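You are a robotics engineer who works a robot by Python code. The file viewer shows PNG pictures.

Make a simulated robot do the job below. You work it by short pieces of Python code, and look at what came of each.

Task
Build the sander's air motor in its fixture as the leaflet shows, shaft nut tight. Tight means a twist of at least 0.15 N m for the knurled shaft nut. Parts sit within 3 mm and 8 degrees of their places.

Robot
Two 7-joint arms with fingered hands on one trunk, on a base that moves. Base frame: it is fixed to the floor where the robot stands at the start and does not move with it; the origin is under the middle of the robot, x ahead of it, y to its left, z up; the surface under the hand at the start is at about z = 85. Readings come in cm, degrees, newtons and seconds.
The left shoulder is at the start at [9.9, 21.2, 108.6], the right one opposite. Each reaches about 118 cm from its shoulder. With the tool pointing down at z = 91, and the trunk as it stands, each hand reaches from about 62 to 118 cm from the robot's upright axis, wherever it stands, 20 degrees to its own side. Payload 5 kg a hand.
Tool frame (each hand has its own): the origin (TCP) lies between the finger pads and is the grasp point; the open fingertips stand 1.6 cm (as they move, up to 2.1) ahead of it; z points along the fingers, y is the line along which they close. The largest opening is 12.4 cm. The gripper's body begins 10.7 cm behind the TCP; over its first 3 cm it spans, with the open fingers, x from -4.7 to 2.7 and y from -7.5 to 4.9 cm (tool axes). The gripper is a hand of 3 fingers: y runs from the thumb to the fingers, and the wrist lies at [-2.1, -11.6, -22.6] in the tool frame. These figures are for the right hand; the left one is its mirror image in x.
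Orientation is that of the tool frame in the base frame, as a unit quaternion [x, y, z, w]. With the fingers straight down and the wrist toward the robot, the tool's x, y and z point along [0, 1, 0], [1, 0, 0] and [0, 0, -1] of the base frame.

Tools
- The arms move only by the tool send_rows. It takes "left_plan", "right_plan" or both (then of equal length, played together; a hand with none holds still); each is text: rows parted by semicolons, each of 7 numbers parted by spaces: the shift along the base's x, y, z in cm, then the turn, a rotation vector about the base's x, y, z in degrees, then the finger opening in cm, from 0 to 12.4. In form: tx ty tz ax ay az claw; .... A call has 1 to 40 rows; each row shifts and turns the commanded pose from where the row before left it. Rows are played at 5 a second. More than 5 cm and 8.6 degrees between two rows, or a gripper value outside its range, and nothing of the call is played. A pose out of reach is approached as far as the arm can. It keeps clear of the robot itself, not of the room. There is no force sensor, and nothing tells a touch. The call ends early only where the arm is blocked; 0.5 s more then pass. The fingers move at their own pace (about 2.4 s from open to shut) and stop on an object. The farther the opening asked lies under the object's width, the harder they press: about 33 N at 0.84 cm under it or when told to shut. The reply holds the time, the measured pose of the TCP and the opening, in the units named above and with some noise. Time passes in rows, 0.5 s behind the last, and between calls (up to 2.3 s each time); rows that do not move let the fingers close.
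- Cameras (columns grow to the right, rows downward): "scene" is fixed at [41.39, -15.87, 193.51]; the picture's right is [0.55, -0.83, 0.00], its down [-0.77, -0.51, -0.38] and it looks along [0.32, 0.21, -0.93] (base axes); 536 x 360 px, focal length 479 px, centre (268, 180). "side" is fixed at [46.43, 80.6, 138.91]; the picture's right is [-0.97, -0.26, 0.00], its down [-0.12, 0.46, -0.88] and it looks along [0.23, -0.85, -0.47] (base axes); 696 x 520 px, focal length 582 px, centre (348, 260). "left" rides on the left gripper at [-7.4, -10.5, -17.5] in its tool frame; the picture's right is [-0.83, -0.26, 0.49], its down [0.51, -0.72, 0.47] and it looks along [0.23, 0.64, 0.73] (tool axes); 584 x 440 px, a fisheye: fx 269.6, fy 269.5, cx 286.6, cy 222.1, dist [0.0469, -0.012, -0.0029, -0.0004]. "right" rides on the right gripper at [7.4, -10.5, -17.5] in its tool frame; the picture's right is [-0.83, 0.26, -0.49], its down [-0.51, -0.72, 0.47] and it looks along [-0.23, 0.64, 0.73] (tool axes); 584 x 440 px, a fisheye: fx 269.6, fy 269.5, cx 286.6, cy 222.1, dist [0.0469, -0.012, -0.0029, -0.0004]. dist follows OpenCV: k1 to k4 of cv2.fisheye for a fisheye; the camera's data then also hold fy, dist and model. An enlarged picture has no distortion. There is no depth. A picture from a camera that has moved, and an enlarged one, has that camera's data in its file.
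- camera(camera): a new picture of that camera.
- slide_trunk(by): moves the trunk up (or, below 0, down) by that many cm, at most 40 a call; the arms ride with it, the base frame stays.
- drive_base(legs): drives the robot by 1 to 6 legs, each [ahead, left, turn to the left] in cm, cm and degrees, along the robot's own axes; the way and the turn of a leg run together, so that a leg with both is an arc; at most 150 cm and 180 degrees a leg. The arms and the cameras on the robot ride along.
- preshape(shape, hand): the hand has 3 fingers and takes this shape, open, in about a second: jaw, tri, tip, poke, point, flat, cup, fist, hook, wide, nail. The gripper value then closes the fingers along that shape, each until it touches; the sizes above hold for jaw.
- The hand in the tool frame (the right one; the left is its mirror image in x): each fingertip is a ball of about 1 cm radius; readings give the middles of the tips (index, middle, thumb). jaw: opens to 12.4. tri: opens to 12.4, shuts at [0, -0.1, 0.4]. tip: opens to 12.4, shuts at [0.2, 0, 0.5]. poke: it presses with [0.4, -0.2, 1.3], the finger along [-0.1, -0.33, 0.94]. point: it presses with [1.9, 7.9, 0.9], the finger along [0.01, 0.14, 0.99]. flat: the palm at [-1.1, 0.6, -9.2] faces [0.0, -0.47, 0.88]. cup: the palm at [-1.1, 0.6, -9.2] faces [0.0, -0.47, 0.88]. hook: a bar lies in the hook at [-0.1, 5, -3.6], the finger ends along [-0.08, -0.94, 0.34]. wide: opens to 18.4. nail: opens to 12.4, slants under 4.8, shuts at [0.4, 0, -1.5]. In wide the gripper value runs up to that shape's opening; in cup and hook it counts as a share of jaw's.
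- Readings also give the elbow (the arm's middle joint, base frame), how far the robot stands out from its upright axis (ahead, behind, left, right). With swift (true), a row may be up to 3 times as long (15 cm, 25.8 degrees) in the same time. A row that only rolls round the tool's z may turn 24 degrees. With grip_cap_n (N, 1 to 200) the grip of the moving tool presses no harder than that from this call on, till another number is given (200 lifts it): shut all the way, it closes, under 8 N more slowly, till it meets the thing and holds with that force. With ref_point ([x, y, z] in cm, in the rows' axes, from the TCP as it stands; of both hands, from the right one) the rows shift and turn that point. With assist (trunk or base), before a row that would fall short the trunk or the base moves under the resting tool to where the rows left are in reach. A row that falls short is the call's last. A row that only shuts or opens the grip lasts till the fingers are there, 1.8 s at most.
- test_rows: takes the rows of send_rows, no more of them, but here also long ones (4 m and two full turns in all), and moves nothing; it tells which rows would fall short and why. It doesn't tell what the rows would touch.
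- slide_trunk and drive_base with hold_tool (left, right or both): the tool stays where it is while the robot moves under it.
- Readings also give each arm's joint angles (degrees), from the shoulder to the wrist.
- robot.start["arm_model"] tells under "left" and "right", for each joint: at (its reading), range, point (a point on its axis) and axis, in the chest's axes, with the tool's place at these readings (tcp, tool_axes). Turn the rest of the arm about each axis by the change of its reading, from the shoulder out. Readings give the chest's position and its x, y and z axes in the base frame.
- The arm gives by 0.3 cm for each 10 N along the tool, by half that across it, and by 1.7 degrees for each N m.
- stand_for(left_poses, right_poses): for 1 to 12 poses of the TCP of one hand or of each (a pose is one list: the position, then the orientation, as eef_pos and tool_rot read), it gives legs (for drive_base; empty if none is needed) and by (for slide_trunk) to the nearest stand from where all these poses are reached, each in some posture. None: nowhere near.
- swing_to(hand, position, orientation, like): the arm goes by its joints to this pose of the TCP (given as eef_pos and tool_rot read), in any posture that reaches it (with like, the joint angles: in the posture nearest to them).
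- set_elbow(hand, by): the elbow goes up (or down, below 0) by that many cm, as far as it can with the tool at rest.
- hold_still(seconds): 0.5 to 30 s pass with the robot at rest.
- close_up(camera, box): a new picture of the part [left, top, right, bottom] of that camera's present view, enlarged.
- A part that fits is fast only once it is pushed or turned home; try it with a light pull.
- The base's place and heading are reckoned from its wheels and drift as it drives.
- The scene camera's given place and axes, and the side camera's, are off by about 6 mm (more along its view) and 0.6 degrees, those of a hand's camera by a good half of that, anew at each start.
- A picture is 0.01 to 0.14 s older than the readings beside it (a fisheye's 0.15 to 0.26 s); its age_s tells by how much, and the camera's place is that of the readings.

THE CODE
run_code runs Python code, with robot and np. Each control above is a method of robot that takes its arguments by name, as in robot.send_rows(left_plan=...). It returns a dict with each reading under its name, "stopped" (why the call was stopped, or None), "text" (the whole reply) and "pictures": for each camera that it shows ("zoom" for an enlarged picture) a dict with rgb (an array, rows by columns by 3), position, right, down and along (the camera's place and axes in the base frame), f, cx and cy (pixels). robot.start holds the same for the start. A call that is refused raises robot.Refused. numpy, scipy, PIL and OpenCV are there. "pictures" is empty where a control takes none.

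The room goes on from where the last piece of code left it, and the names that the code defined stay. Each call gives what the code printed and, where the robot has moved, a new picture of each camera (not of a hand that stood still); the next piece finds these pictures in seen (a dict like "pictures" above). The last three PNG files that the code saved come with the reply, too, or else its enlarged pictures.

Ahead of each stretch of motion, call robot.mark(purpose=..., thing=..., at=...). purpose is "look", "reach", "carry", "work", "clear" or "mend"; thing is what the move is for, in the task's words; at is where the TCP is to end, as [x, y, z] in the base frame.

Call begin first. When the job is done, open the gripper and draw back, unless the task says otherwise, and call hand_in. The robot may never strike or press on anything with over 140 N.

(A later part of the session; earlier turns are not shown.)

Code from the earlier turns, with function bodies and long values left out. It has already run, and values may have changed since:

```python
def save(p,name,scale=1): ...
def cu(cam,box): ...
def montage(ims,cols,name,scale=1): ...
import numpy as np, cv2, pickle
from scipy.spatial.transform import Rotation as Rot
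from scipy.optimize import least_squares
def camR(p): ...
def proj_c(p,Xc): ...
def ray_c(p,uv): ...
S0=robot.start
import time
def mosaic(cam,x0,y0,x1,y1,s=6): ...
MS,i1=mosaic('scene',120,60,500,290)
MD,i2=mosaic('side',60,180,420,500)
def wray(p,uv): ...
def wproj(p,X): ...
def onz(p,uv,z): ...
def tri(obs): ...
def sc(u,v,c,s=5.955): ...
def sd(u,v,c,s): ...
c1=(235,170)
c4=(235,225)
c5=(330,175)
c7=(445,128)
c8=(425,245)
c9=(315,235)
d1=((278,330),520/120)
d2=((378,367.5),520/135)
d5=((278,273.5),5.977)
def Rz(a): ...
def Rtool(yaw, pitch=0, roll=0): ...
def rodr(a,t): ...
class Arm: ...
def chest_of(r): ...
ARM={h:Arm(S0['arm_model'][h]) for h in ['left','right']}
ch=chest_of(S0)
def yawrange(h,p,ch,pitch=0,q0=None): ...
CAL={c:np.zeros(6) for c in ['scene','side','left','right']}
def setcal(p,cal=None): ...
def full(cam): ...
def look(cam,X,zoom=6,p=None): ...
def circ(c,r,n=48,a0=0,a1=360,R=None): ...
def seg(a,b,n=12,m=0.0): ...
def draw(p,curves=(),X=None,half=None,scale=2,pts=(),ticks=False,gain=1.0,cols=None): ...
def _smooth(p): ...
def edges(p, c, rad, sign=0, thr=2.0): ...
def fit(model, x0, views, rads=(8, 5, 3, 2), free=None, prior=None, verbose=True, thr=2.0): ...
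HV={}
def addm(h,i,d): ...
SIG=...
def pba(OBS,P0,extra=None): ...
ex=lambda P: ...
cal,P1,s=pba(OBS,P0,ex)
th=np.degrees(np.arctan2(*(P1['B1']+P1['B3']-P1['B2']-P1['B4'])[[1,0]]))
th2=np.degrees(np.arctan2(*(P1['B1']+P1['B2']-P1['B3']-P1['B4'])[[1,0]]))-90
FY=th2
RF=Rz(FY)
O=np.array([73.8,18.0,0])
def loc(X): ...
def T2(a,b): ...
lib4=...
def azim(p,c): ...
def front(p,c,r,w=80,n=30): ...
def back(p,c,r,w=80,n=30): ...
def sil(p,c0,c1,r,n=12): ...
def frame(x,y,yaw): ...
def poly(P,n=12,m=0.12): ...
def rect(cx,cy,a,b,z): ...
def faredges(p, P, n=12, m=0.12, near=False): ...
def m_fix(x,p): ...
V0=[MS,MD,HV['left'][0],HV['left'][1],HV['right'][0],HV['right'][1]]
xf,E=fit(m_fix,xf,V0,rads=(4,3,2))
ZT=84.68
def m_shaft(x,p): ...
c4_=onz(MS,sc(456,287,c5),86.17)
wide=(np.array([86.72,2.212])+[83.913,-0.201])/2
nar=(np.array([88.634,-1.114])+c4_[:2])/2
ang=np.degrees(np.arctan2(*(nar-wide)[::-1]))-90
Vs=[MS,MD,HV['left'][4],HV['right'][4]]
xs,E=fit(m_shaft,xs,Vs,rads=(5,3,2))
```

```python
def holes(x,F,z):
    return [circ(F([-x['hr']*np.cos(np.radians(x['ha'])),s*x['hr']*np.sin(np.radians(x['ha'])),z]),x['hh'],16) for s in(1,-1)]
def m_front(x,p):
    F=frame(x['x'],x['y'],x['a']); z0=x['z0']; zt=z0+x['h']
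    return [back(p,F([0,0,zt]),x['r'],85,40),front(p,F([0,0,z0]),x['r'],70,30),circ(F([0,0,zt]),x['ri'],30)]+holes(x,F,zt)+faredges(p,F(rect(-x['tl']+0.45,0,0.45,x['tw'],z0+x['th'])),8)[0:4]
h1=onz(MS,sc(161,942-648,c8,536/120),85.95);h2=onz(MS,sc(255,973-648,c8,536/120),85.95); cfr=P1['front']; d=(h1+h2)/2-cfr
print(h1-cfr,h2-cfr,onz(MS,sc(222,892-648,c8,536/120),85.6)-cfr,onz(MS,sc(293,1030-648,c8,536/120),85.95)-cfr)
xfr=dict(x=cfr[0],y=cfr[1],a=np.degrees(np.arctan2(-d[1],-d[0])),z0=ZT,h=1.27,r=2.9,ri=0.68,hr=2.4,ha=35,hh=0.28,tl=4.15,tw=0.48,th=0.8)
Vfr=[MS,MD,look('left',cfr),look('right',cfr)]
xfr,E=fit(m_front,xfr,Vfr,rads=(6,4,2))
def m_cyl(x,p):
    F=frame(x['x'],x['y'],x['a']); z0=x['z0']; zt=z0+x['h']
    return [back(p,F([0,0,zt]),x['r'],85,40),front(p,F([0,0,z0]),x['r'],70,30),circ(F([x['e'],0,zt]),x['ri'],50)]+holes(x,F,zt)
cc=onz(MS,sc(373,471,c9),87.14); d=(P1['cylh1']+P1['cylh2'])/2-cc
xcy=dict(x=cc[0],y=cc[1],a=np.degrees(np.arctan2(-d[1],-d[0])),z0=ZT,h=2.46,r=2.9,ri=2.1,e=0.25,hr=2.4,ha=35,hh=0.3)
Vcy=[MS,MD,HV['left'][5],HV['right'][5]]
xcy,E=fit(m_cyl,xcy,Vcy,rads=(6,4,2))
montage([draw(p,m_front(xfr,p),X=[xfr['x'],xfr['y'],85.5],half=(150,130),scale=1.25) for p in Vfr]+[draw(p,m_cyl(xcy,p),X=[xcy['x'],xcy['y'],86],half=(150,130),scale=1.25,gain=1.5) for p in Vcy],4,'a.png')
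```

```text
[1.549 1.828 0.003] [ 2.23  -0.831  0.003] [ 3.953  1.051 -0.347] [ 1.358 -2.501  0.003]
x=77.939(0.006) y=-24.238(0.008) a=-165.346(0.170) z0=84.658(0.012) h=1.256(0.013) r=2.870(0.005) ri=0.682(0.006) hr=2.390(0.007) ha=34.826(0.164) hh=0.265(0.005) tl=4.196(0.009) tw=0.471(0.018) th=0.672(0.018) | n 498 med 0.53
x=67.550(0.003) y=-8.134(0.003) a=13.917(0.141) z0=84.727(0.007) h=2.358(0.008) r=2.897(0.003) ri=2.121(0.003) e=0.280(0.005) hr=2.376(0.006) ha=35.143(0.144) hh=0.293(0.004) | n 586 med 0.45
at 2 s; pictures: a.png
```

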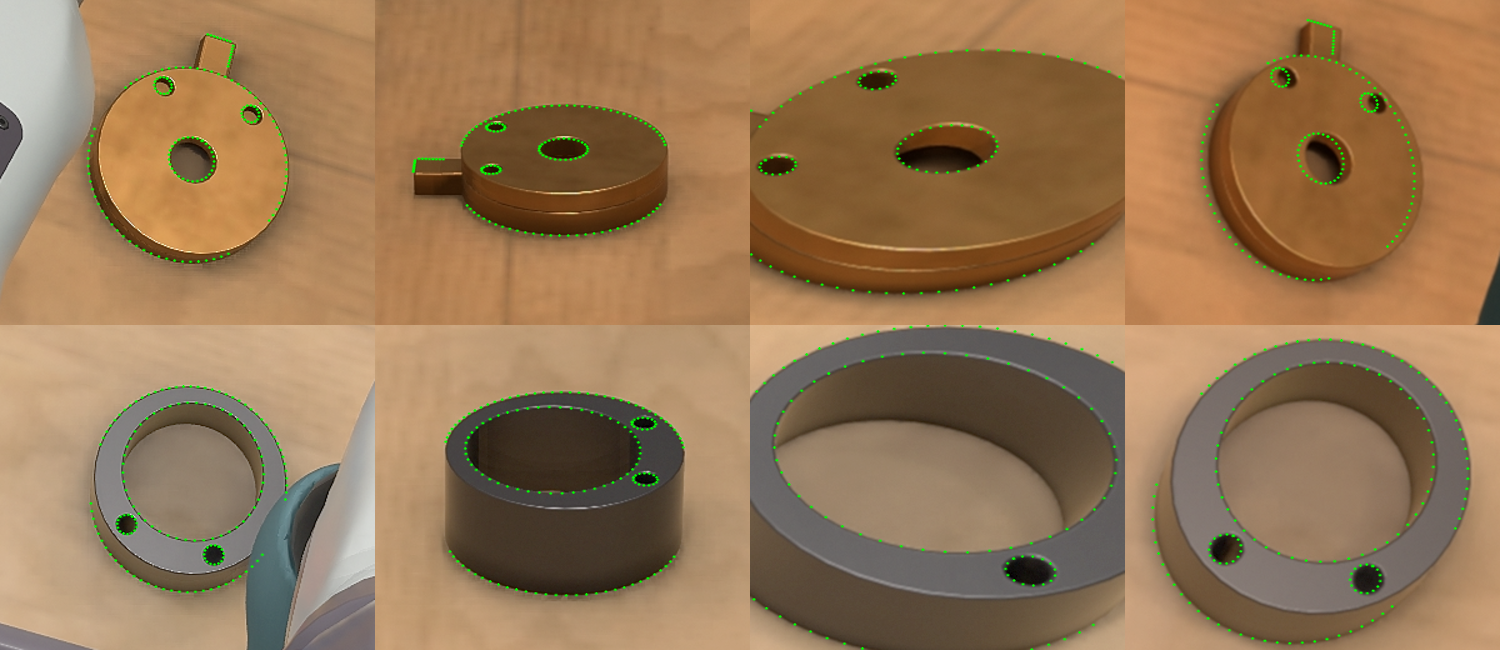

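```python
def m_ring(x,p):
    c=lambda z:np.array([x['x'],x['y'],z]); z0=x['z0']; zt=z0+x['h']
    return [back(p,c(zt),x['r'],85,30),front(p,c(z0),x['r'],70,24),circ(c(zt),x['ri'],24)]
def m_brg(x,p):
    c=lambda z:np.array([x['x'],x['y'],z]); zt=x['z0']+x['h']
    return m_ring(x,p)+[circ(c(zt),x['s1'],30),circ(c(zt),x['s2'],24)]
def hlook(X): return [look('left',X),look('right',X)]
xbl=dict(x=87.8,y=-6.855,z0=ZT,h=0.6,r=1.1,ri=0.43,s1=0.88,s2=0.6); Vbl=[MS,MD,HV['left'][4],HV['right'][4]]
xbl,E=fit(m_brg,xbl,Vbl,rads=(3,2))
c=onz(MS,sc(209,265,c7),85.45)
xrd=dict(x=c[0],y=c[1],z0=ZT,h=0.8,r=1.4,ri=0.62,s1=1.17,s2=0.8); Vrd=[MS,look('right',c)]
xrd,E=fit(m_brg,xrd,Vrd[:1],rads=(3,2),free=['x','y','h','r','ri','s1','s2'])
xnu=dict(x=60.08,y=27.21,z0=ZT,h=1.3,r=1.3,ri=0.48); Vnu=[MS,MD,look('left',P1['nut'])]
xnu,E=fit(m_ring,xnu,Vnu,rads=(4,3,2))
def m_hous(x,p):
    F=frame(x['x'],x['y'],x['a']); z0=x['z0']; zt=z0+x['h']; zh=z0+x['hh']
    return [circ(F([0,0,zt]),x['r'],70),front(p,F([0,0,z0]),x['r'],60,30),circ(F([0,0,zt]),x['ri'],40),circ(F([0,-x['v'],zh]),x['vr'],16)]+poly(F(rect(0,-x['l'],x['la'],x['lb'],zh)),5,0.2)
d=P1['leverhole']-P1['housing']
xho=dict(x=87.95,y=-16.84,a=np.degrees(np.arctan2(d[1],d[0]))+90,z0=ZT,h=5.9,r=3.4,ri=1.8,hh=5.5,v=6.2,vr=0.45,l=10.8,la=0.45,lb=0.58); Vho=[MS,MD]+hlook(P1['housing'])
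xho,E=fit(m_hous,xho,Vho,rads=(6,4,2))
montage([draw(p,m_brg(xbl,p),X=[xbl['x'],xbl['y'],85],half=60,scale=2.5) for p in Vbl]+[draw(p,m_brg(xrd,p),X=c,half=60,scale=2.5) for p in Vrd[:1]]+[draw(p,m_ring(xnu,p),X=P1['nut'],half=75,scale=2) for p in Vnu]+[draw(p,m_hous(xho,p),X=[89,-20,88],half=250,scale=0.6) for p in Vho],4,'a.png')
```

```text
x=87.816(0.004) y=-6.873(0.004) z0=84.579(0.008) h=0.688(0.009) r=1.078(0.005) ri=0.424(0.005) s1=0.892(0.005) s2=0.604(0.006) | n 521 med 0.39
x=112.100(0.013) y=-15.000(0.004) h=0.748(0.024) r=1.397(0.007) ri=0.625(0.007) s1=1.191(0.007) s2=0.802(0.007) | n 132 med 0.07
x=60.055(0.003) y=27.189(0.003) z0=84.524(0.013) h=1.426(0.017) r=1.152(0.004) ri=0.479(0.004) | n 224 med 0.41
x=87.954(0.004) y=-16.824(0.004) a=16.074(0.050) z0=84.601(0.007) h=5.973(0.006) r=3.393(0.003) ri=1.746(0.004) hh=5.545(0.014) v=6.224(0.017) vr=0.418(0.009) l=10.851(0.012) la=0.335(0.007) lb=0.546(0.010) | n 588 med 0.31
at 2 s; pictures: a.png
```

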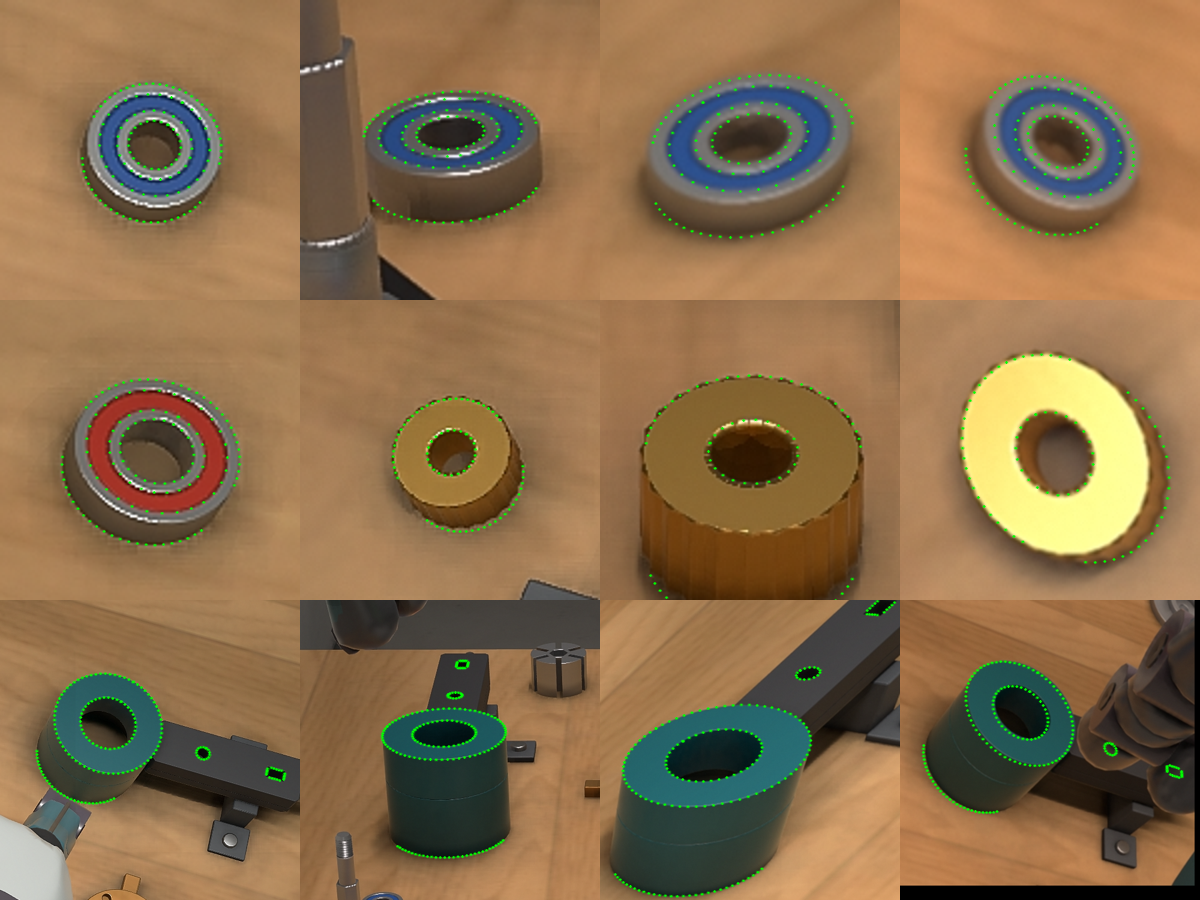

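```python
def m_rotor(x,p):
    F=frame(x['x'],x['y'],x['a']); z0=x['z0']; zt=z0+x['h']; out=[]
    a0=azim(p,F([0,0,zt]))
    for k in range(6):
        G=frame(x['x'],x['y'],x['a']+60*k)
        out+=[G(seg([x['s0']+0.12,s*x['sw'],zt],[x['r']-0.12,s*x['sw'],zt],7)) for s in(1,-1)]
        out.append(G(circ([0,0,zt],x['r'],7,12,48)))
        if np.cos(np.radians(x['a']+60*k+30-a0))>0.5: out.append(G(circ([0,0,z0],x['r'],7,12,48)))
        out.append(frame(x['x'],x['y'],x['a']+60*k+x['ha'])(seg([x['hx'],-0.2,zt],[x['hx'],0.2,zt],4)))
    return out
cr=P1['rotor']; 
sl=[onz(MS,sc(u,v-648,c8,536/120),86.94)-cr for u,v in [(868,979),(841,922),(783,908),(744,951),(768,1013),(834,1024)]]
print([(round(np.degrees(np.arctan2(s[1],s[0]))%60,1),round(np.hypot(*s[:2]),2)) for s in sl])
a=np.median([np.degrees(np.arctan2(s[1],s[0]))%60 for s in sl])
xro=dict(x=cr[0],y=cr[1],a=a,z0=ZT,h=2.27,r=1.8,s0=0.8,sw=0.18,hx=0.53,ha=0); Vro=[MS,MD]
xro,E=fit(m_rotor,xro,Vro,rads=(3,2),free=['x','y','a','z0','h','r','sw','hx'])
def m_rear(x,p):
    F=frame(x['x'],x['y'],x['a']); z0=x['z0']; zt=z0+x['h']; zb=z0+x['hb']
    return [back(p,F([0,0,zt]),x['r'],85,40),front(p,F([0,0,z0]),x['r'],70,30),circ(F([0,0,zb]),x['rp'],30),circ(F([0,0,zb]),x['rb'],30)]+holes(x,F,zt)
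c=onz(MS,sc(661,526,c7),85.8); h1=onz(MS,sc(733,488,c7),85.3);h2=onz(MS,sc(742,594,c7),85.3); d=(h1+h2)/2-c; print(c,h1-c,h2-c)
xre=dict(x=c[0],y=c[1],a=np.degrees(np.arctan2(-d[1],-d[0])),z0=ZT-0.05,h=0.6,hb=1.15,r=2.9,rp=1.14,rb=1.55,hr=2.39,ha=35,hh=0.3); Vre=[MS,MD]
xre,E=fit(m_rear,xre,Vre,rads=(5,3,2))
def m_rack(x,p):
    F=frame(x['x'],x['y'],x['a']); out=[]; zr=x['zr']
    for k in range(2):
        out+=sil(p,F([x['px'],x['py']-3*k,zr+0.6]),F([x['px'],x['py']-3*k,x['zp']-0.2]),x['pr'],10)+[back(p,F([x['px'],x['py']-3*k,x['zp']-0.05]),x['pr']-0.03,70,6),front(p,F([x['px'],x['py']-3*k,zr]),x['phr'],70,8)]
    out+=sil(p,F([x['px'],x['py']-6,zr+0.3]),F([x['px'],x['py']-6,x['zv']-0.2]),x['vr'],6)+[back(p,F([x['px'],x['py']-6,x['zv']-0.08]),x['vr']-0.05,70,8)]
    for k in range(6):
        out+=poly(F(rect(0,-3*k,x['vt'],x['vw'],x['zt'])),4,0.2)
    out+=faredges(p,F(rect(x['lx'],x['ly'],x['la'],x['lb'],x['zl'])),14)
    return out
xra=dict(x=56.93,y=19.56,a=16.07,zr=86.25,px=4.38,py=0.04,pr=0.22,phr=0.29,zp=88.62,vr=0.35,zv=87.32,vt=0.14,vw=0.48,zt=87.61,lx=4.38,ly=-12.5,la=1.2,lb=3.3,zl=87.15)
Vra=[MS,MD]+HV['left'][2:4]+HV['right'][2:4]
xra,E=fit(m_rack,xra,Vra,rads=(3,2))
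montage([draw(p,m_rotor(xro,p),X=cr-[0,0,1],half=80,scale=2.2) for p in Vro]+[draw(p,m_rear(xre,p),X=c,half=88,scale=2) for p in Vre],4,'a.png')
montage([draw(p,m_rack(xra,p),X=[60,16,87],half=(230,200),scale=1.5) for p in (MS,MD,Vra[2],Vra[4])],2,'b.png')
```

```text
[(np.float64(50.8), np.float64(1.7)), (np.float64(51.3), np.float64(1.72)), (np.float64(47.6), np.float64(1.74)), (np.float64(49.5), np.float64(1.77)), (np.float64(49.7), np.float64(1.88)), (np.float64(50.3), np.float64(1.74))]
x=88.613(0.004) y=-37.873(0.004) a=49.324(0.157) z0=84.572(0.009) h=2.369(0.010) r=1.785(0.004) sw=0.187(0.004) hx=0.534(0.006) | n 327 med 0.22
[111.415 -26.812  85.8  ] [ 2.167 -1.03  -0.5  ] [-0.24  -2.362 -0.5  ]
x=111.600(0.007) y=-26.864(0.005) a=119.333(0.222) z0=84.443(0.011) h=0.571(0.015) hb=1.075(0.011) r=2.882(0.006) rp=1.139(0.006) rb=1.584(0.006) hr=2.391(0.010) ha=34.978(0.208) hh=0.307(0.006) | n 297 med 0.20
x=56.930(0.016) y=19.560(0.011) a=16.070(0.084) zr=86.250(0.068) px=4.380(0.018) py=0.040(0.018) pr=0.220(0.008) phr=0.290(0.035) zp=88.620(0.028) vr=0.350(0.010) zv=87.320(0.019) vt=0.140(0.010) vw=0.480(0.004) zt=87.610(0.027) lx=4.410(19038.176) ly=-12.487(169696.175) la=1.261(8552.931) lb=3.294(87608.545) zl=87.150(392450.730) | n 630 med 1.05
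at 2 s; pictures: a.png, b.png
```

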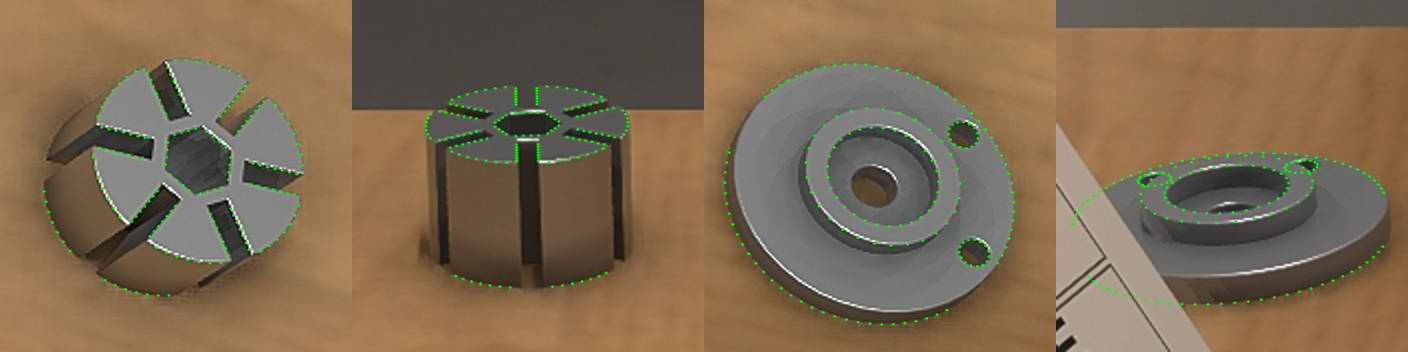

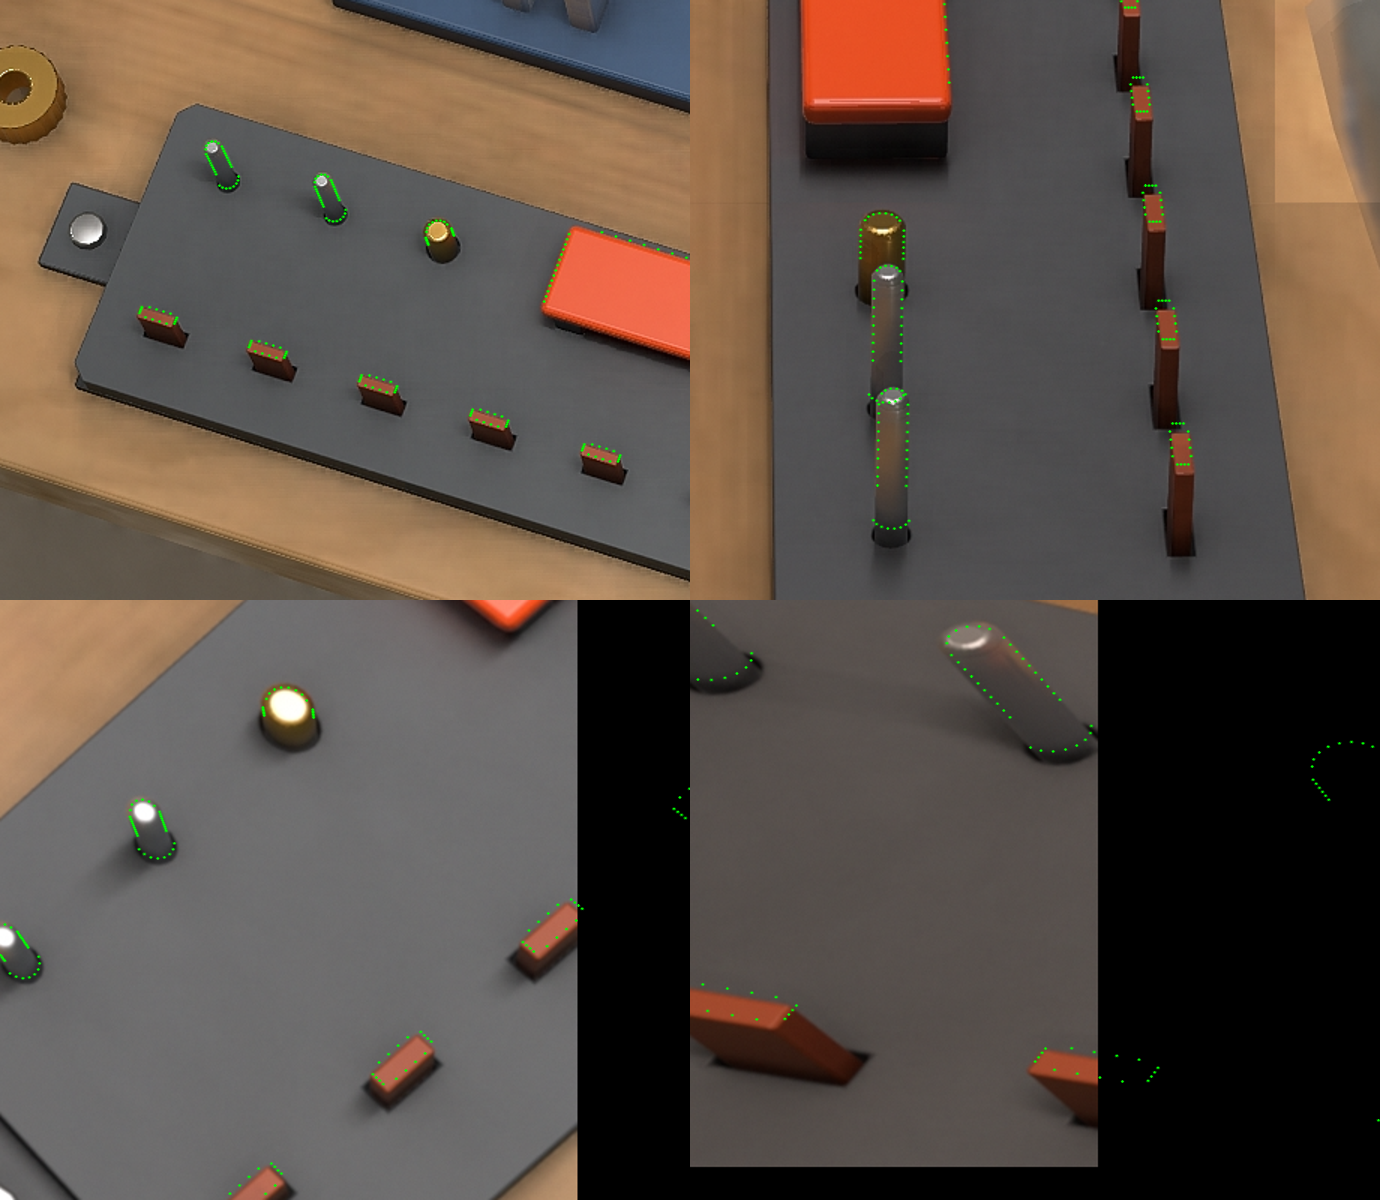

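```python
lib5 = r'''
class Off(np.ndarray): pass
def off(c,flag=True): return np.asarray(c).view(Off) if flag else np.asarray(c)
def faredges(p,P,n=12,m=0.12,near=False):
    P=np.array(P,float); c=P.mean(0); out=[]
    for i in range(len(P)):
        a,b=P[i],P[(i+1)%len(P)]; nn=np.cross(b-a,[0,0,1.]); nn*=np.sign(nn@((a+b)/2-c))
        out.append(off(seg(a,b,n,m),((p['t']-a)@nn<0)==near))
    return out
_edges0=edges; _draw0=draw
def edges(p,c,rad,sign=0,thr=2.0):
    if isinstance(c,Off): return np.zeros(0,int),np.zeros((0,2)),np.zeros((0,2)),np.zeros(0)
    i,m,n,b=_edges0(p,c,rad,sign,thr)
    if p.get('mask') is not None and len(i):
        k=p['mask'][np.clip(m[:,1].astype(int),0,p['mask'].shape[0]-1),np.clip(m[:,0].astype(int),0,p['mask'].shape[1]-1)]==0
        i,m,n,b=i[k],m[k],n[k],b[k]
    return i,m,n,b
def draw(p,curves=(),**k): return _draw0(p,[c for c in curves if not isinstance(c,Off)],**k)
def joint(items,rads=(3,2),camfree=('scene','side','left','right'),extra=None):
    # items: list of [model,x,views,free]
    from scipy.sparse import lil_matrix
    cams=list(camfree); views={id(p):p for it in items for p in it[2]}
    keys=[(j,k) for j,it in enumerate(items) for k in it[1] if it[3] is None or k in it[3]]; nc=6*len(cams)
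    for rad in rads:
        E=[[[edges(p,c,rad) for c in it[0](it[1],p)] for p in it[2]] for it in items]
        v=np.r_[np.concatenate([CAL[c] for c in cams]),[items[j][1][k] for j,k in keys]]
        def ri(j,x):
            it=items[j]; out=[np.zeros(0)]
            for p,e in zip(it[2],E[j]):
                for c,(i,m,n,b) in zip(it[0](x,p),e):
                    if len(i): out.append(((wproj(p,np.asarray(c)[i])-m)*n).sum(1))
            return np.concatenate(out)
        def setv(v):
            cal=dict(CAL); cal.update({c:v[6*i:6*i+6] for i,c in enumerate(cams)})
            for p in views.values(): setcal(p,cal)
            X=[dict(it[1]) for it in items]
            for (j,k),a in zip(keys,v[nc:]): X[j][k]=a
            return cal,X
        def pri(cal,X): return np.concatenate([cal[c]/SIG[c] for c in cams]+([extra(X)] if extra else []))*2
        for it_ in range(4):
            cal,X=setv(v); R=[ri(j,X[j]) for j in range(len(items))]; pr=pri(cal,X); r=np.concatenate(R+[pr]); ofs=np.cumsum([0]+[len(a) for a in R])
            J=np.zeros((len(r),len(v))); h=1e-4
            for a in range(len(v)):
                w=v.copy(); w[a]+=h
                if a<nc:
                    c2,X2=setv(w); J[:,a]=(np.concatenate([ri(j,X2[j]) for j in range(len(items))]+[pri(c2,X2)])-r)/h
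                else:
                    if a==nc: setv(v)
                    j,k=keys[a-nc]; X2=list(X); X2[j]=dict(X[j]); X2[j][k]+=h
                    J[ofs[j]:ofs[j+1],a]=(ri(j,X2[j])-R[j])/h; J[ofs[-1]:,a]=(pri(cal,X2)-pr)/h
            W=1/(1+(r/max(0.5,rad/4))**2); W[ofs[-1]:]=1
            v=v-np.linalg.solve(J.T@(J*W[:,None])+1e-3*np.eye(len(v)),J.T@(W*r))
        cal,X=setv(v); CAL.update(cal)
        for it,x in zip(items,X): it[1].update(x)
        print('rad',rad,'med',[round(float(np.median(np.abs(a))),2) for a in R])
def show(x): return ' '.join('%s=%.3f'%kv for kv in x.items())
'''
open('lib5.py','w').write(lib5); exec(lib5)
xra['zr']=86.1; xra['zt']=87.5
xra,E=fit(m_rack,xra,Vra,rads=(5,3,2))
items=[[m_fix,xf,V0,None],[m_shaft,xs,Vs,None],[m_front,xfr,Vfr,None],[m_cyl,xcy,Vcy,None],[m_brg,xbl,Vbl,None],[m_ring,xnu,Vnu,None],[m_hous,xho,Vho,None],[m_rotor,xro,Vro,['x','y','a','z0','h','r','sw','hx']],[m_rear,xre,Vre,None],[m_rack,xra,Vra,None]]
def flat(X):
    z=np.array([X[1]['z0'],X[2]['z0'],X[3]['z0'],X[4]['z0'],X[6]['z0'],X[7]['z0'],X[8]['z0']]); return (z-z.mean())/0.03
t=time.time(); joint(items,rads=(6,3,2),extra=flat); print(time.time()-t,CAL)
for it in items: print(it[0].__name__,show(it[1]))
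```

```text
x=56.881(0.002) y=19.599(0.003) a=16.086(0.014) zr=86.195(0.022) px=4.408(0.003) py=0.002(0.004) pr=0.251(0.002) phr=0.352(0.010) zp=88.619(0.009) vr=0.370(0.004) zv=87.375(0.011) vt=0.146(0.001) vw=0.474(0.003) zt=87.474(0.004) lx=4.405(0.004) ly=-12.513(0.004) la=1.232(0.004) lb=3.292(0.006) zl=87.223(0.012) | n 813 med 0.27
rad 6 med [0.16, 0.34, 0.36, 0.4, 0.59, 0.5, 0.29, 0.2, 0.21, 0.29]
rad 3 med [0.13, 0.28, 0.28, 0.33, 0.24, 0.42, 0.26, 0.19, 0.14, 0.23]
rad 2 med [0.12, 0.22, 0.24, 0.29, 0.17, 0.39, 0.26, 0.19, 0.13, 0.2]
52.60841679573059 {'scene': array([-0.131,  0.787,  0.213,  0.245, -0.115, -0.244]), 'side': array([ 0.106,  0.112, -0.755, -0.215, -0.056, -0.332]), 'left': array([-0.169, -0.267,  0.176,  0.433,  0.19 , -0.337]), 'right': array([-0.049,  0.091,  0.018,  0.102,  0.134, -0.033])}
m_fix fx=73.916 fy=18.014 fa=16.084 zp=86.074 bx=4.197 by1=4.395 by2=-14.006 wh=0.177 wr=0.623 o1=1.654 o2=2.755 ol=2.598 i1=1.153 i2=1.974 il=1.964 zn=86.951 pa=5.461 pb=10.469
m_shaft x=86.533 y=-0.142 a=-138.671 z0=84.998 w1=1.084 w2=1.866 l1=2.172 l2=1.587 h=1.544 rc=0.776 r3=0.389 r1=0.607 top=8.110
m_front x=78.127 y=-24.185 a=-165.495 z0=84.989 h=1.260 r=2.881 ri=0.689 hr=2.384 ha=35.100 hh=0.268 tl=4.194 tw=0.491 th=0.663
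m_cyl x=67.761 y=-8.071 a=14.064 z0=84.994 h=2.359 r=2.885 ri=2.113 e=0.277 hr=2.381 ha=35.039 hh=0.293
m_brg x=87.955 y=-6.793 z0=84.983 h=0.669 r=1.089 ri=0.416 s1=0.886 s2=0.606
m_ring x=60.278 y=27.167 z0=84.954 h=1.232 r=1.155 ri=0.476
m_hous x=88.087 y=-16.741 a=16.078 z0=84.995 h=5.942 r=3.386 ri=1.743 hh=5.547 v=6.201 vr=0.413 l=10.802 la=0.333 lb=0.531
m_rotor x=88.756 y=-37.698 a=49.288 z0=84.988 h=2.353 r=1.783 s0=0.800 sw=0.188 hx=0.533 ha=0.000
m_rear x=111.632 y=-26.704 a=119.178 z0=84.985 h=0.576 hb=1.064 r=2.869 rp=1.135 rb=1.578 hr=2.375 ha=35.063 hh=0.303
m_rack x=57.112 y=19.610 a=16.082 zr=86.344 px=4.405 py=0.004 pr=0.249 phr=0.348 zp=88.851 vr=0.374 zv=87.616 vt=0.145 vw=0.482 zt=87.677 lx=4.393 ly=-12.500 la=1.223 lb=3.270 zl=87.476
at 2 s; pictures: none, as the robot has not moved
```

```python
ZT=84.99
pickle.dump(dict(CAL=CAL,xf=xf,xs=xs,xfr=xfr,xcy=xcy,xbl=xbl,xnu=xnu,xho=xho,xro=xro,xre=xre,xra=xra),open('state0.pkl','wb'))
for a,b in [((233,76),(75,397)),((373,152),(209,257)),((431,42),(120,118))]: print(T2(np.array(a)*6.,np.array(b)*6.))
def m_hex(x,p):
    F=frame(xs['x'],xs['y'],xs['a']+x['ha']); out=[]; rr=x['hx']/np.cos(np.pi/6); a0=azim(p,F([0,0,90]))
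    V=lambda k,z:F([rr*np.cos(np.radians(30+60*k)),rr*np.sin(np.radians(30+60*k)),ZT+z])
    for k in range(6):
        out.append(off(seg(V(k,3.4),V(k,5.2),10),np.cos(np.radians(xs['a']+x['ha']+30+60*k-a0))<-0.4))
        out.append(off(seg(V(k,x['zt']),V(k-1,x['zt']),5,0.2),np.cos(np.radians(xs['a']+x['ha']+60*k-a0))<0))
    return out
ims=[]
for ha in (0,30):
    xh=dict(ha=ha,hx=0.5,zt=5.45)
    ims+=[draw(p,m_hex(xh,p),X=[xs['x'],xs['y'],89.8],half=(45,70),scale=3.5) for p in Vs]
montage(ims,4,'a.png')
```

```text
(array([97.198, 32.812, 85.535]), array([0.24, 0.24]))
(array([98.581, -9.   , 85.04 ]), array([0.1, 0.1]))
(array([112.961,  -8.594, 111.693]), array([0.36, 0.36]))
at 2 s; pictures: a.png
```

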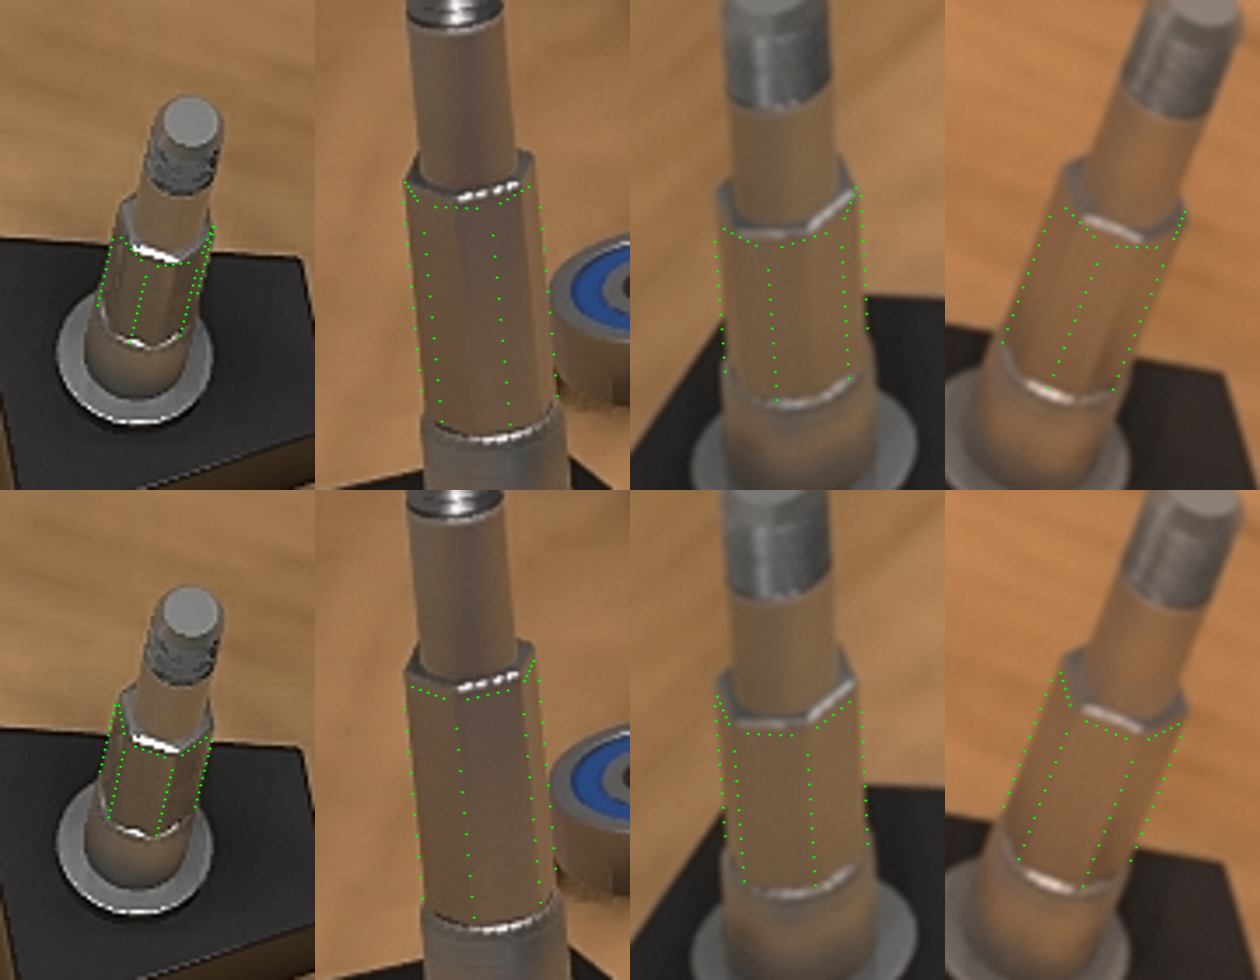

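```python
lib6 = r'''
def Rq(q): return Rot.from_quat(q).as_matrix()
def pose6(p,yaw,pitch=0,roll=0): return np.r_[p,yaw,pitch,roll].astype(float)
def R6(v): return Rtool(v[3],v[4],v[5])
def ypr(R,near=0):
    # inverse of Rtool
    f=lambda a:Rot.from_matrix(Rtool(*a).T@R).as_rotvec()
    y=np.degrees(np.arctan2(-R[0,0],R[1,0])); y+=360*np.round((near-y)/360)
    return least_squares(f,[y,0,0]).x
def curve(W,rc=3.0):
    # W: waypoints (6-vectors); corners rounded; returns dense path
    W=[np.array(w,float) for w in W]; S=np.array([1,1,1,.5,.5,.5]); P=[W[0]]
    for i in range(1,len(W)-1):
        a,b,c=W[i-1],W[i],W[i+1]; la=np.linalg.norm((a-b)*S); lc=np.linalg.norm((c-b)*S); r=rc[i-1] if hasattr(rc,'__len__') else rc
        ra=min(r,la*(0.6 if i==1 else 0.5)); rb=min(r,lc*(0.6 if i==len(W)-2 else 0.5))
        A=b+(a-b)*ra/max(la,1e-9); B=b+(c-b)*rb/max(lc,1e-9)
        P+=list(np.linspace(P[-1],A,60)[1:]); s=np.linspace(0,1,40)[1:,None]; P+=list((1-s)**2*A+2*s*(1-s)*b+s*s*B)
    P+=list(np.linspace(P[-1],W[-1],60)[1:]); return np.array(P)
def timed(P,v=4.0,w=7.5,n=None,ramp=3):
    d=np.diff(P,axis=0); c=np.maximum(np.linalg.norm(d[:,:3],axis=1)/v,np.linalg.norm(d[:,3:],axis=1)/w)+1e-9; s=np.r_[0,np.cumsum(c)]
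    def prof(n):
        k=np.arange(n)+0.5; return np.minimum(1,np.minimum(k,n-k)/ramp)
    if n is None:
        n=1
        while prof(n).sum()<s[-1]: n+=1
    u=np.cumsum(prof(n)); u=u/u[-1]*s[-1]
    return np.array([np.interp(u,s,P[:,j]) for j in range(6)]).T
def rows_of(c0,Q,g):
    out=[]; p=c0[:3].copy(); R=R6(c0)
    for q,gg in zip(Q,g):
        dp=np.round(q[:3]-p,4); rv=np.round(np.degrees(Rot.from_matrix(R6(q)@R.T).as_rotvec()),4)
        p=p+dp; R=Rot.from_rotvec(np.radians(rv)).as_matrix()@R
        out.append(' '.join('%.4f'%a for a in np.r_[dp,rv])+' %.2f'%gg)
    return out
def plan(h,W,g=None,v=4.0,w=7.5,rc=3.0,n=None,ramp=3,hold=0,c0=None):
    c0=CMD[h] if c0 is None else c0
    Q=timed(curve([c0]+list(W),rc),v,w,n,ramp)
    if hold: Q=np.r_[Q,np.repeat(Q[-1:],hold,0)]
    g=GRIP[h] if g is None else g
    return Q,(np.full(len(Q),g) if np.isscalar(g) else np.array(g))
LOG=[]
def report(r,hs):
    global LAST; LAST=r
    for h in hs:
        a=ypr(Rq(r[h+'_tool_rot']),CMD[h][3]); m=np.r_[r[h+'_eef_pos'],a]
        print(h,'t',r['t'],'pose',np.round(m,2),'err',np.round(m-CMD[h],2),'w',r[h+'_gripper_width'],'stop',r['stopped'])
        print('   q',r[h+'_joint angles'],'tips',r[h+'_fingertips'],'chest',r['chest position'])
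    known=('t:','left_','right_','trunk travel','robot x','stands out','chest ')
    ex=[l for l in r['text'].split('\n') if not l.startswith(known)]
    if ex: print('  ',ex)
    LOG.append({k:v for k,v in r.items() if k!='pictures'}|{'cmd':{h:CMD[h].copy() for h in CMD}})
def send(P,test=False,**kw):
    # P: {hand:(Q,g)}
    n=max(len(Q) for Q,g in P.values()); T={}
    for h,(Q,g) in P.items():
        k=n-len(Q); Q=np.r_[Q,np.repeat(Q[-1:],k,0)]; g=np.r_[g,np.repeat(g[-1:],k)]; T[h]=(Q,g,rows_of(CMD[h],Q,g))
    if test:
        r=robot.test_rows(**{h+'_plan':';'.join(t[2]) for h,t in T.items()}); print(n,'rows:',r['text']); return r
    for a in range(0,n,40):
        r=robot.send_rows(**{h+'_plan':';'.join(t[2][a:a+40]) for h,t in T.items()},**kw)
        for h,t in T.items():
            k=min(a+40,n)-1; CMD[h]=t[0][k].copy(); GRIP[h]=float(t[1][k])
        if r['stopped']: break
    report(r,list(P)); return r
def go(h,W,g=None,test=False,cap=None,**k):
    return send({h:plan(h,W,g,**k)},test,**({} if cap is None else {'grip_cap_n':cap}))
def grip(h,g,cap=None,n=1):
    return send({h:(np.repeat(CMD[h][None],n,0),np.full(n,g))},**({} if cap is None else {'grip_cap_n':cap}))
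def mark(purpose,thing,at): robot.mark(purpose=purpose,thing=thing,at=[float(round(a,2)) for a in at[:3]])
'''
open('lib6.py','w').write(lib6); exec(lib6)
CMD={h:np.r_[S0[h+'_eef_pos'],ypr(Rq(S0[h+'_tool_rot']))] for h in ARM}; GRIP={'left':12.4,'right':12.4}
print(CMD)
SH=np.array([xs['x'],xs['y']]); AX=frame(xf['fx'],xf['fy'],xf['fa'])([0,-0.3,0])[:2]; print(AX)
ys=xs['a']+30
go('right',[pose6([*SH,98],ys),pose6([*SH,90],ys),pose6([*SH,98],ys),pose6([*AX,98],46),pose6([*AX,91],46)],test=True,v=10,w=20)
def segdist(a,b,c,d):
    s=np.linspace(0,1,40)[:,None]; A=a+(b-a)*s; B=c+(d-c)*s; return np.min(np.linalg.norm(A[:,None]-B[None],axis=2))
def simpath(h,W,q=None,chest=ch):
    q=np.array(S0[h+'_joint angles'] if q is None else q)
    for v in timed(curve([CMD[h]]+W)): q,e=ARM[h].ik(v[:3],R6(v),q,chest)
    return q,e,ARM[h].fk(q,chest)
cs=MD['t']
for tgt in [CMD['left'],pose6([50,45,120],20),pose6([45,50,110],40),pose6([40,55,105],50),pose6([30,60,100],60),pose6([60,42,135],10),pose6([55,40,135],10),pose6([35,45,100],40,20)]:
    q,e,(p,R,pts,_)=simpath('left',[tgt])
    links=[(pts[1],pts[3]),(pts[3],pts[5]),(pts[5],p+R@[0,8,-6]),(pts[5],p+R@[0,-7,0]),(p+R@[0,8,-6],p+R@[0,7,0])]
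    print(tgt,round(e,2),q.round(),'elbow',pts[3].round(),'LOS',[round(min(segdist(a,b,cs,np.array(X)) for a,b in links),1) for X in ([74,18,90],[57,19,88],[60,27,86])],'cam',round(min(segdist(a,b,cs,cs) for a,b in links),1))
```

```text
{'left': array([ 63.7  ,  27.45 , 117.32 ,  -0.081,  -0.081,   0.081]), 'right': array([ 62.83 , -15.24 , 112.09 ,   0.081,   0.   ,   0.   ])}
[73.999 17.726]
18 rows: every row is in reach
right fingertips at the last pose, as now bent (base frame): [[78.2, 23.5, 90.4], [80.1, 21.9, 90.3], [68.9, 12.6, 90.6]]
[ 63.7    27.45  117.32   -0.081  -0.081   0.081] 0.0 [ 122.   54.  -38.  119.   76. -114.   51.] elbow [ 40.  59. 109.] LOS [np.float64(15.1), np.float64(8.5), np.float64(10.9)] cam 37.3
[ 50.  45. 120.  20.   0.   0.] 0.01 [ 135.   83.  -46.  124.   88. -114.   54.] elbow [ 18.  68. 112.] LOS [np.float64(6.3), np.float64(8.5), np.float64(10.6)] cam 33.3
[ 45.  50. 110.  40.   0.   0.] 0.01 [ 114.  101.  -39.  136.   84. -105.   69.] elbow [  3.  69. 113.] LOS [np.float64(7.1), np.float64(0.7), np.float64(2.0)] cam 34.6
[ 40.  55. 105.  50.   0.   0.] 0.01 [111. 117. -47. 140.  81. -94.  73.] elbow [ -8.  65. 116.] LOS [np.float64(15.3), np.float64(9.5), np.float64(9.2)] cam 33.9
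[ 30.  60. 100.  60.   0.   0.] 0.6 [113. 136. -59. 143.  79. -83.  71.] elbow [-21.  57. 118.] LOS [np.float64(27.2), np.float64(21.9), np.float64(22.0)] cam 37.0
[ 60.  42. 135.  10.   0.   0.] 0.01 [ 161.   64.  -68.   98.   87. -114.   41.] elbow [ 29.  63. 123.] LOS [np.float64(21.3), np.float64(18.1), np.float64(19.7)] cam 27.7
[ 55.  40. 135.  10.   0.   0.] 0.13 [ 169.   67.  -74.  104.   93. -114.   46.] elbow [ 25.  64. 124.] LOS [np.float64(21.6), np.float64(21.4), np.float64(22.9)] cam 29.2
[ 35.  45. 100.  40.  20.   0.] 10.93 [ 80. 146. -40. 143. 100. -47.  58.] elbow [-15.  50. 138.] LOS [np.float64(16.0), np.float64(9.3), np.float64(8.9)] cam 38.4
at 2 s; pictures: scene, side
```

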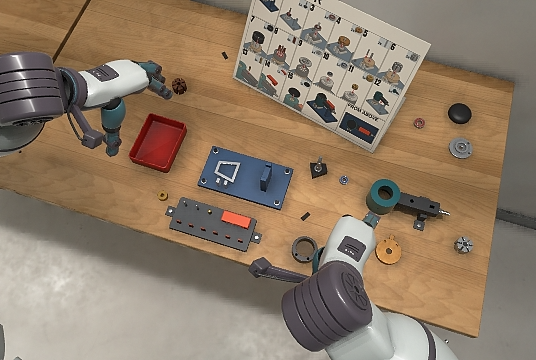

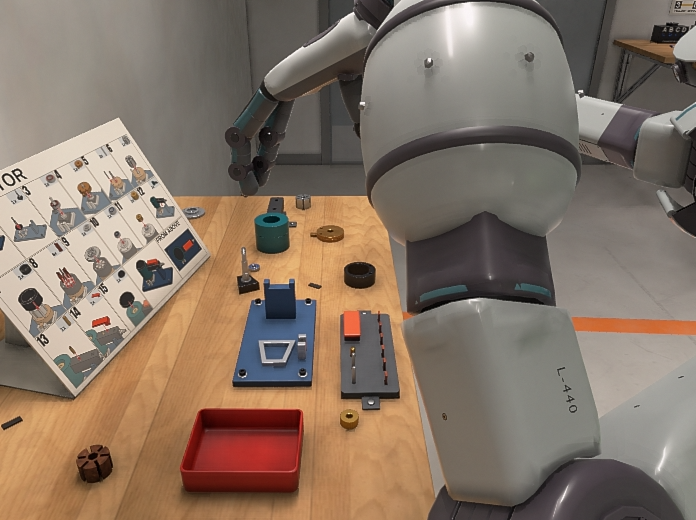

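```python
mark('reach','shaft',[*SH,90])
r=robot.preshape(shape='tip',hand='right'); report(r,['right'])
PR=plan('right',[pose6([*SH,102],ys),pose6([*SH,96.5],ys)],g=3.0)
PL=plan('left',[pose6([60,42,131],10,5)],g=12.4)
r=send({'right':PR,'left':PL})
```

```text
right t 2.9 pose [ 62.83 -15.24 112.1    0.08   0.08  -0.08] err [ 0.    0.    0.01  0.    0.08 -0.08] w 11.64 stop None
   q [121.9, 44.4, -46.3, 125.1, -108.0, 115.0, -114.4] tips [[0.06, 7.1, 0.36], [-1.31, -0.33, -4.97], [-0.04, -7.25, 0.23]] chest [8.29, 0.05, 109.76]
right t 7.6 pose [  86.41   -0.22   96.36 -108.64    0.09    0.13] err [-0.12 -0.08 -0.14  0.03  0.09  0.13] w 2.83 stop None
   q [147.7, -0.8, -120.7, 53.3, -71.1, 113.6, -28.4] tips [[0.09, 2.46, 0.64], [-1.34, -0.44, -5.59], [0.1, -2.59, 0.32]] chest [8.4, -0.02, 109.49]
left t 7.6 pose [ 60.04  41.98 131.08  10.07   4.96  -0.03] err [ 0.04 -0.02  0.08  0.07 -0.04 -0.03] w 12.37 stop None
   q [149.2, 67.2, -55.8, 106.6, 82.1, -112.2, 42.4] tips [[-0.88, 7.1, 0.37], [1.55, 7.17, 0.55], [0.03, -7.22, 0.21]] chest [8.4, -0.02, 109.49]
   ["left joints allow a turn about the tool's z of: [110.0, -20.0]", "right joints allow a turn about the tool's z of: [20.0, -150.0]"]
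at 8 s; pictures: scene, right, left, side
```

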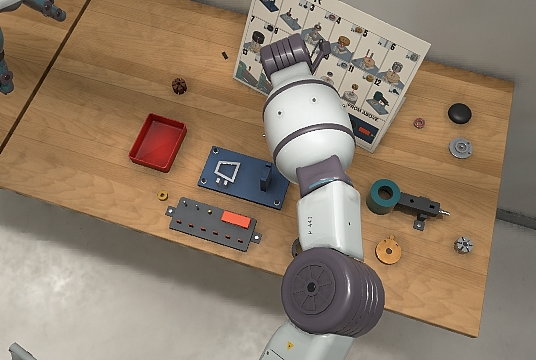

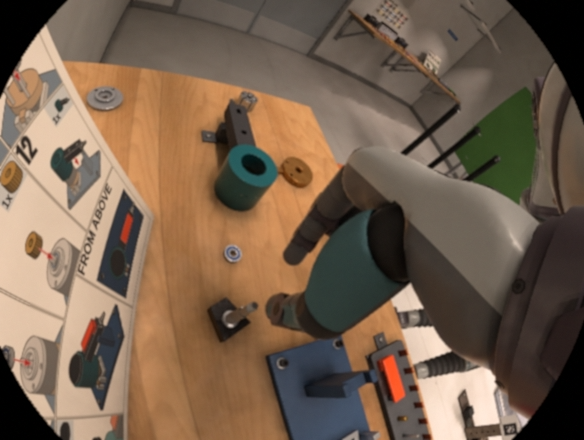

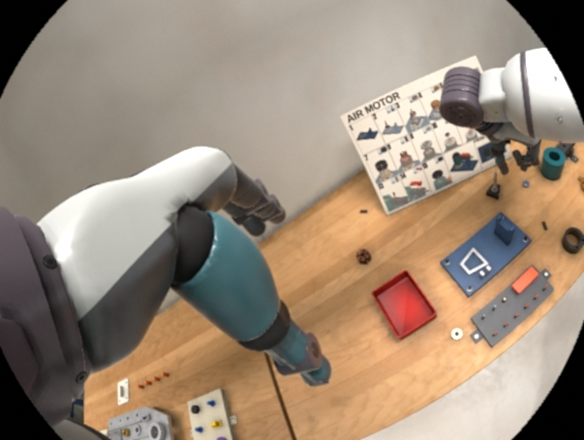

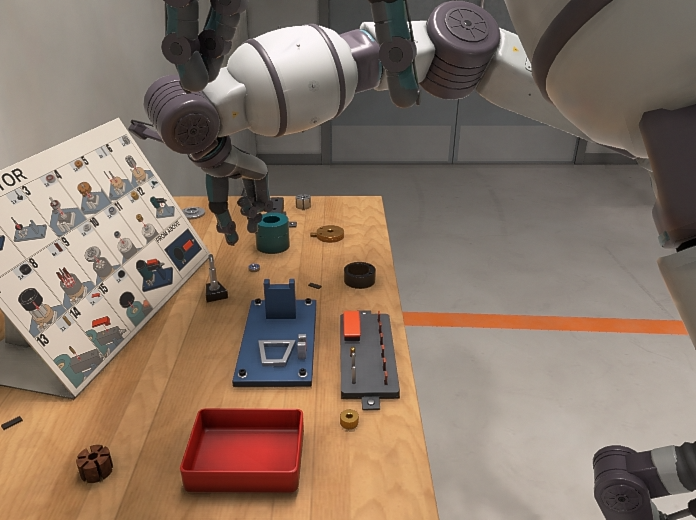

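```python
pf=full('right'); c=onz(pf,(232,320),86.55); print(c)
Vn=[look('side',[c[0],c[1],89]),look('right',[c[0],c[1],88],5,pf),look('left',[c[0],c[1],89])]
montage([draw(p,scale=1) for p in Vn],3,'a.png',0.8)
print([(p['f'],p['cx'],p['cy']) for p in Vn])
```

```text
[87.925  1.846 86.55 ]
[(3494.3, 1038.0, 182.6), (1313.1, 570.0, -225.5), (1612.2, -1354.6, 571.4)]
at 8 s; pictures: a.png
```

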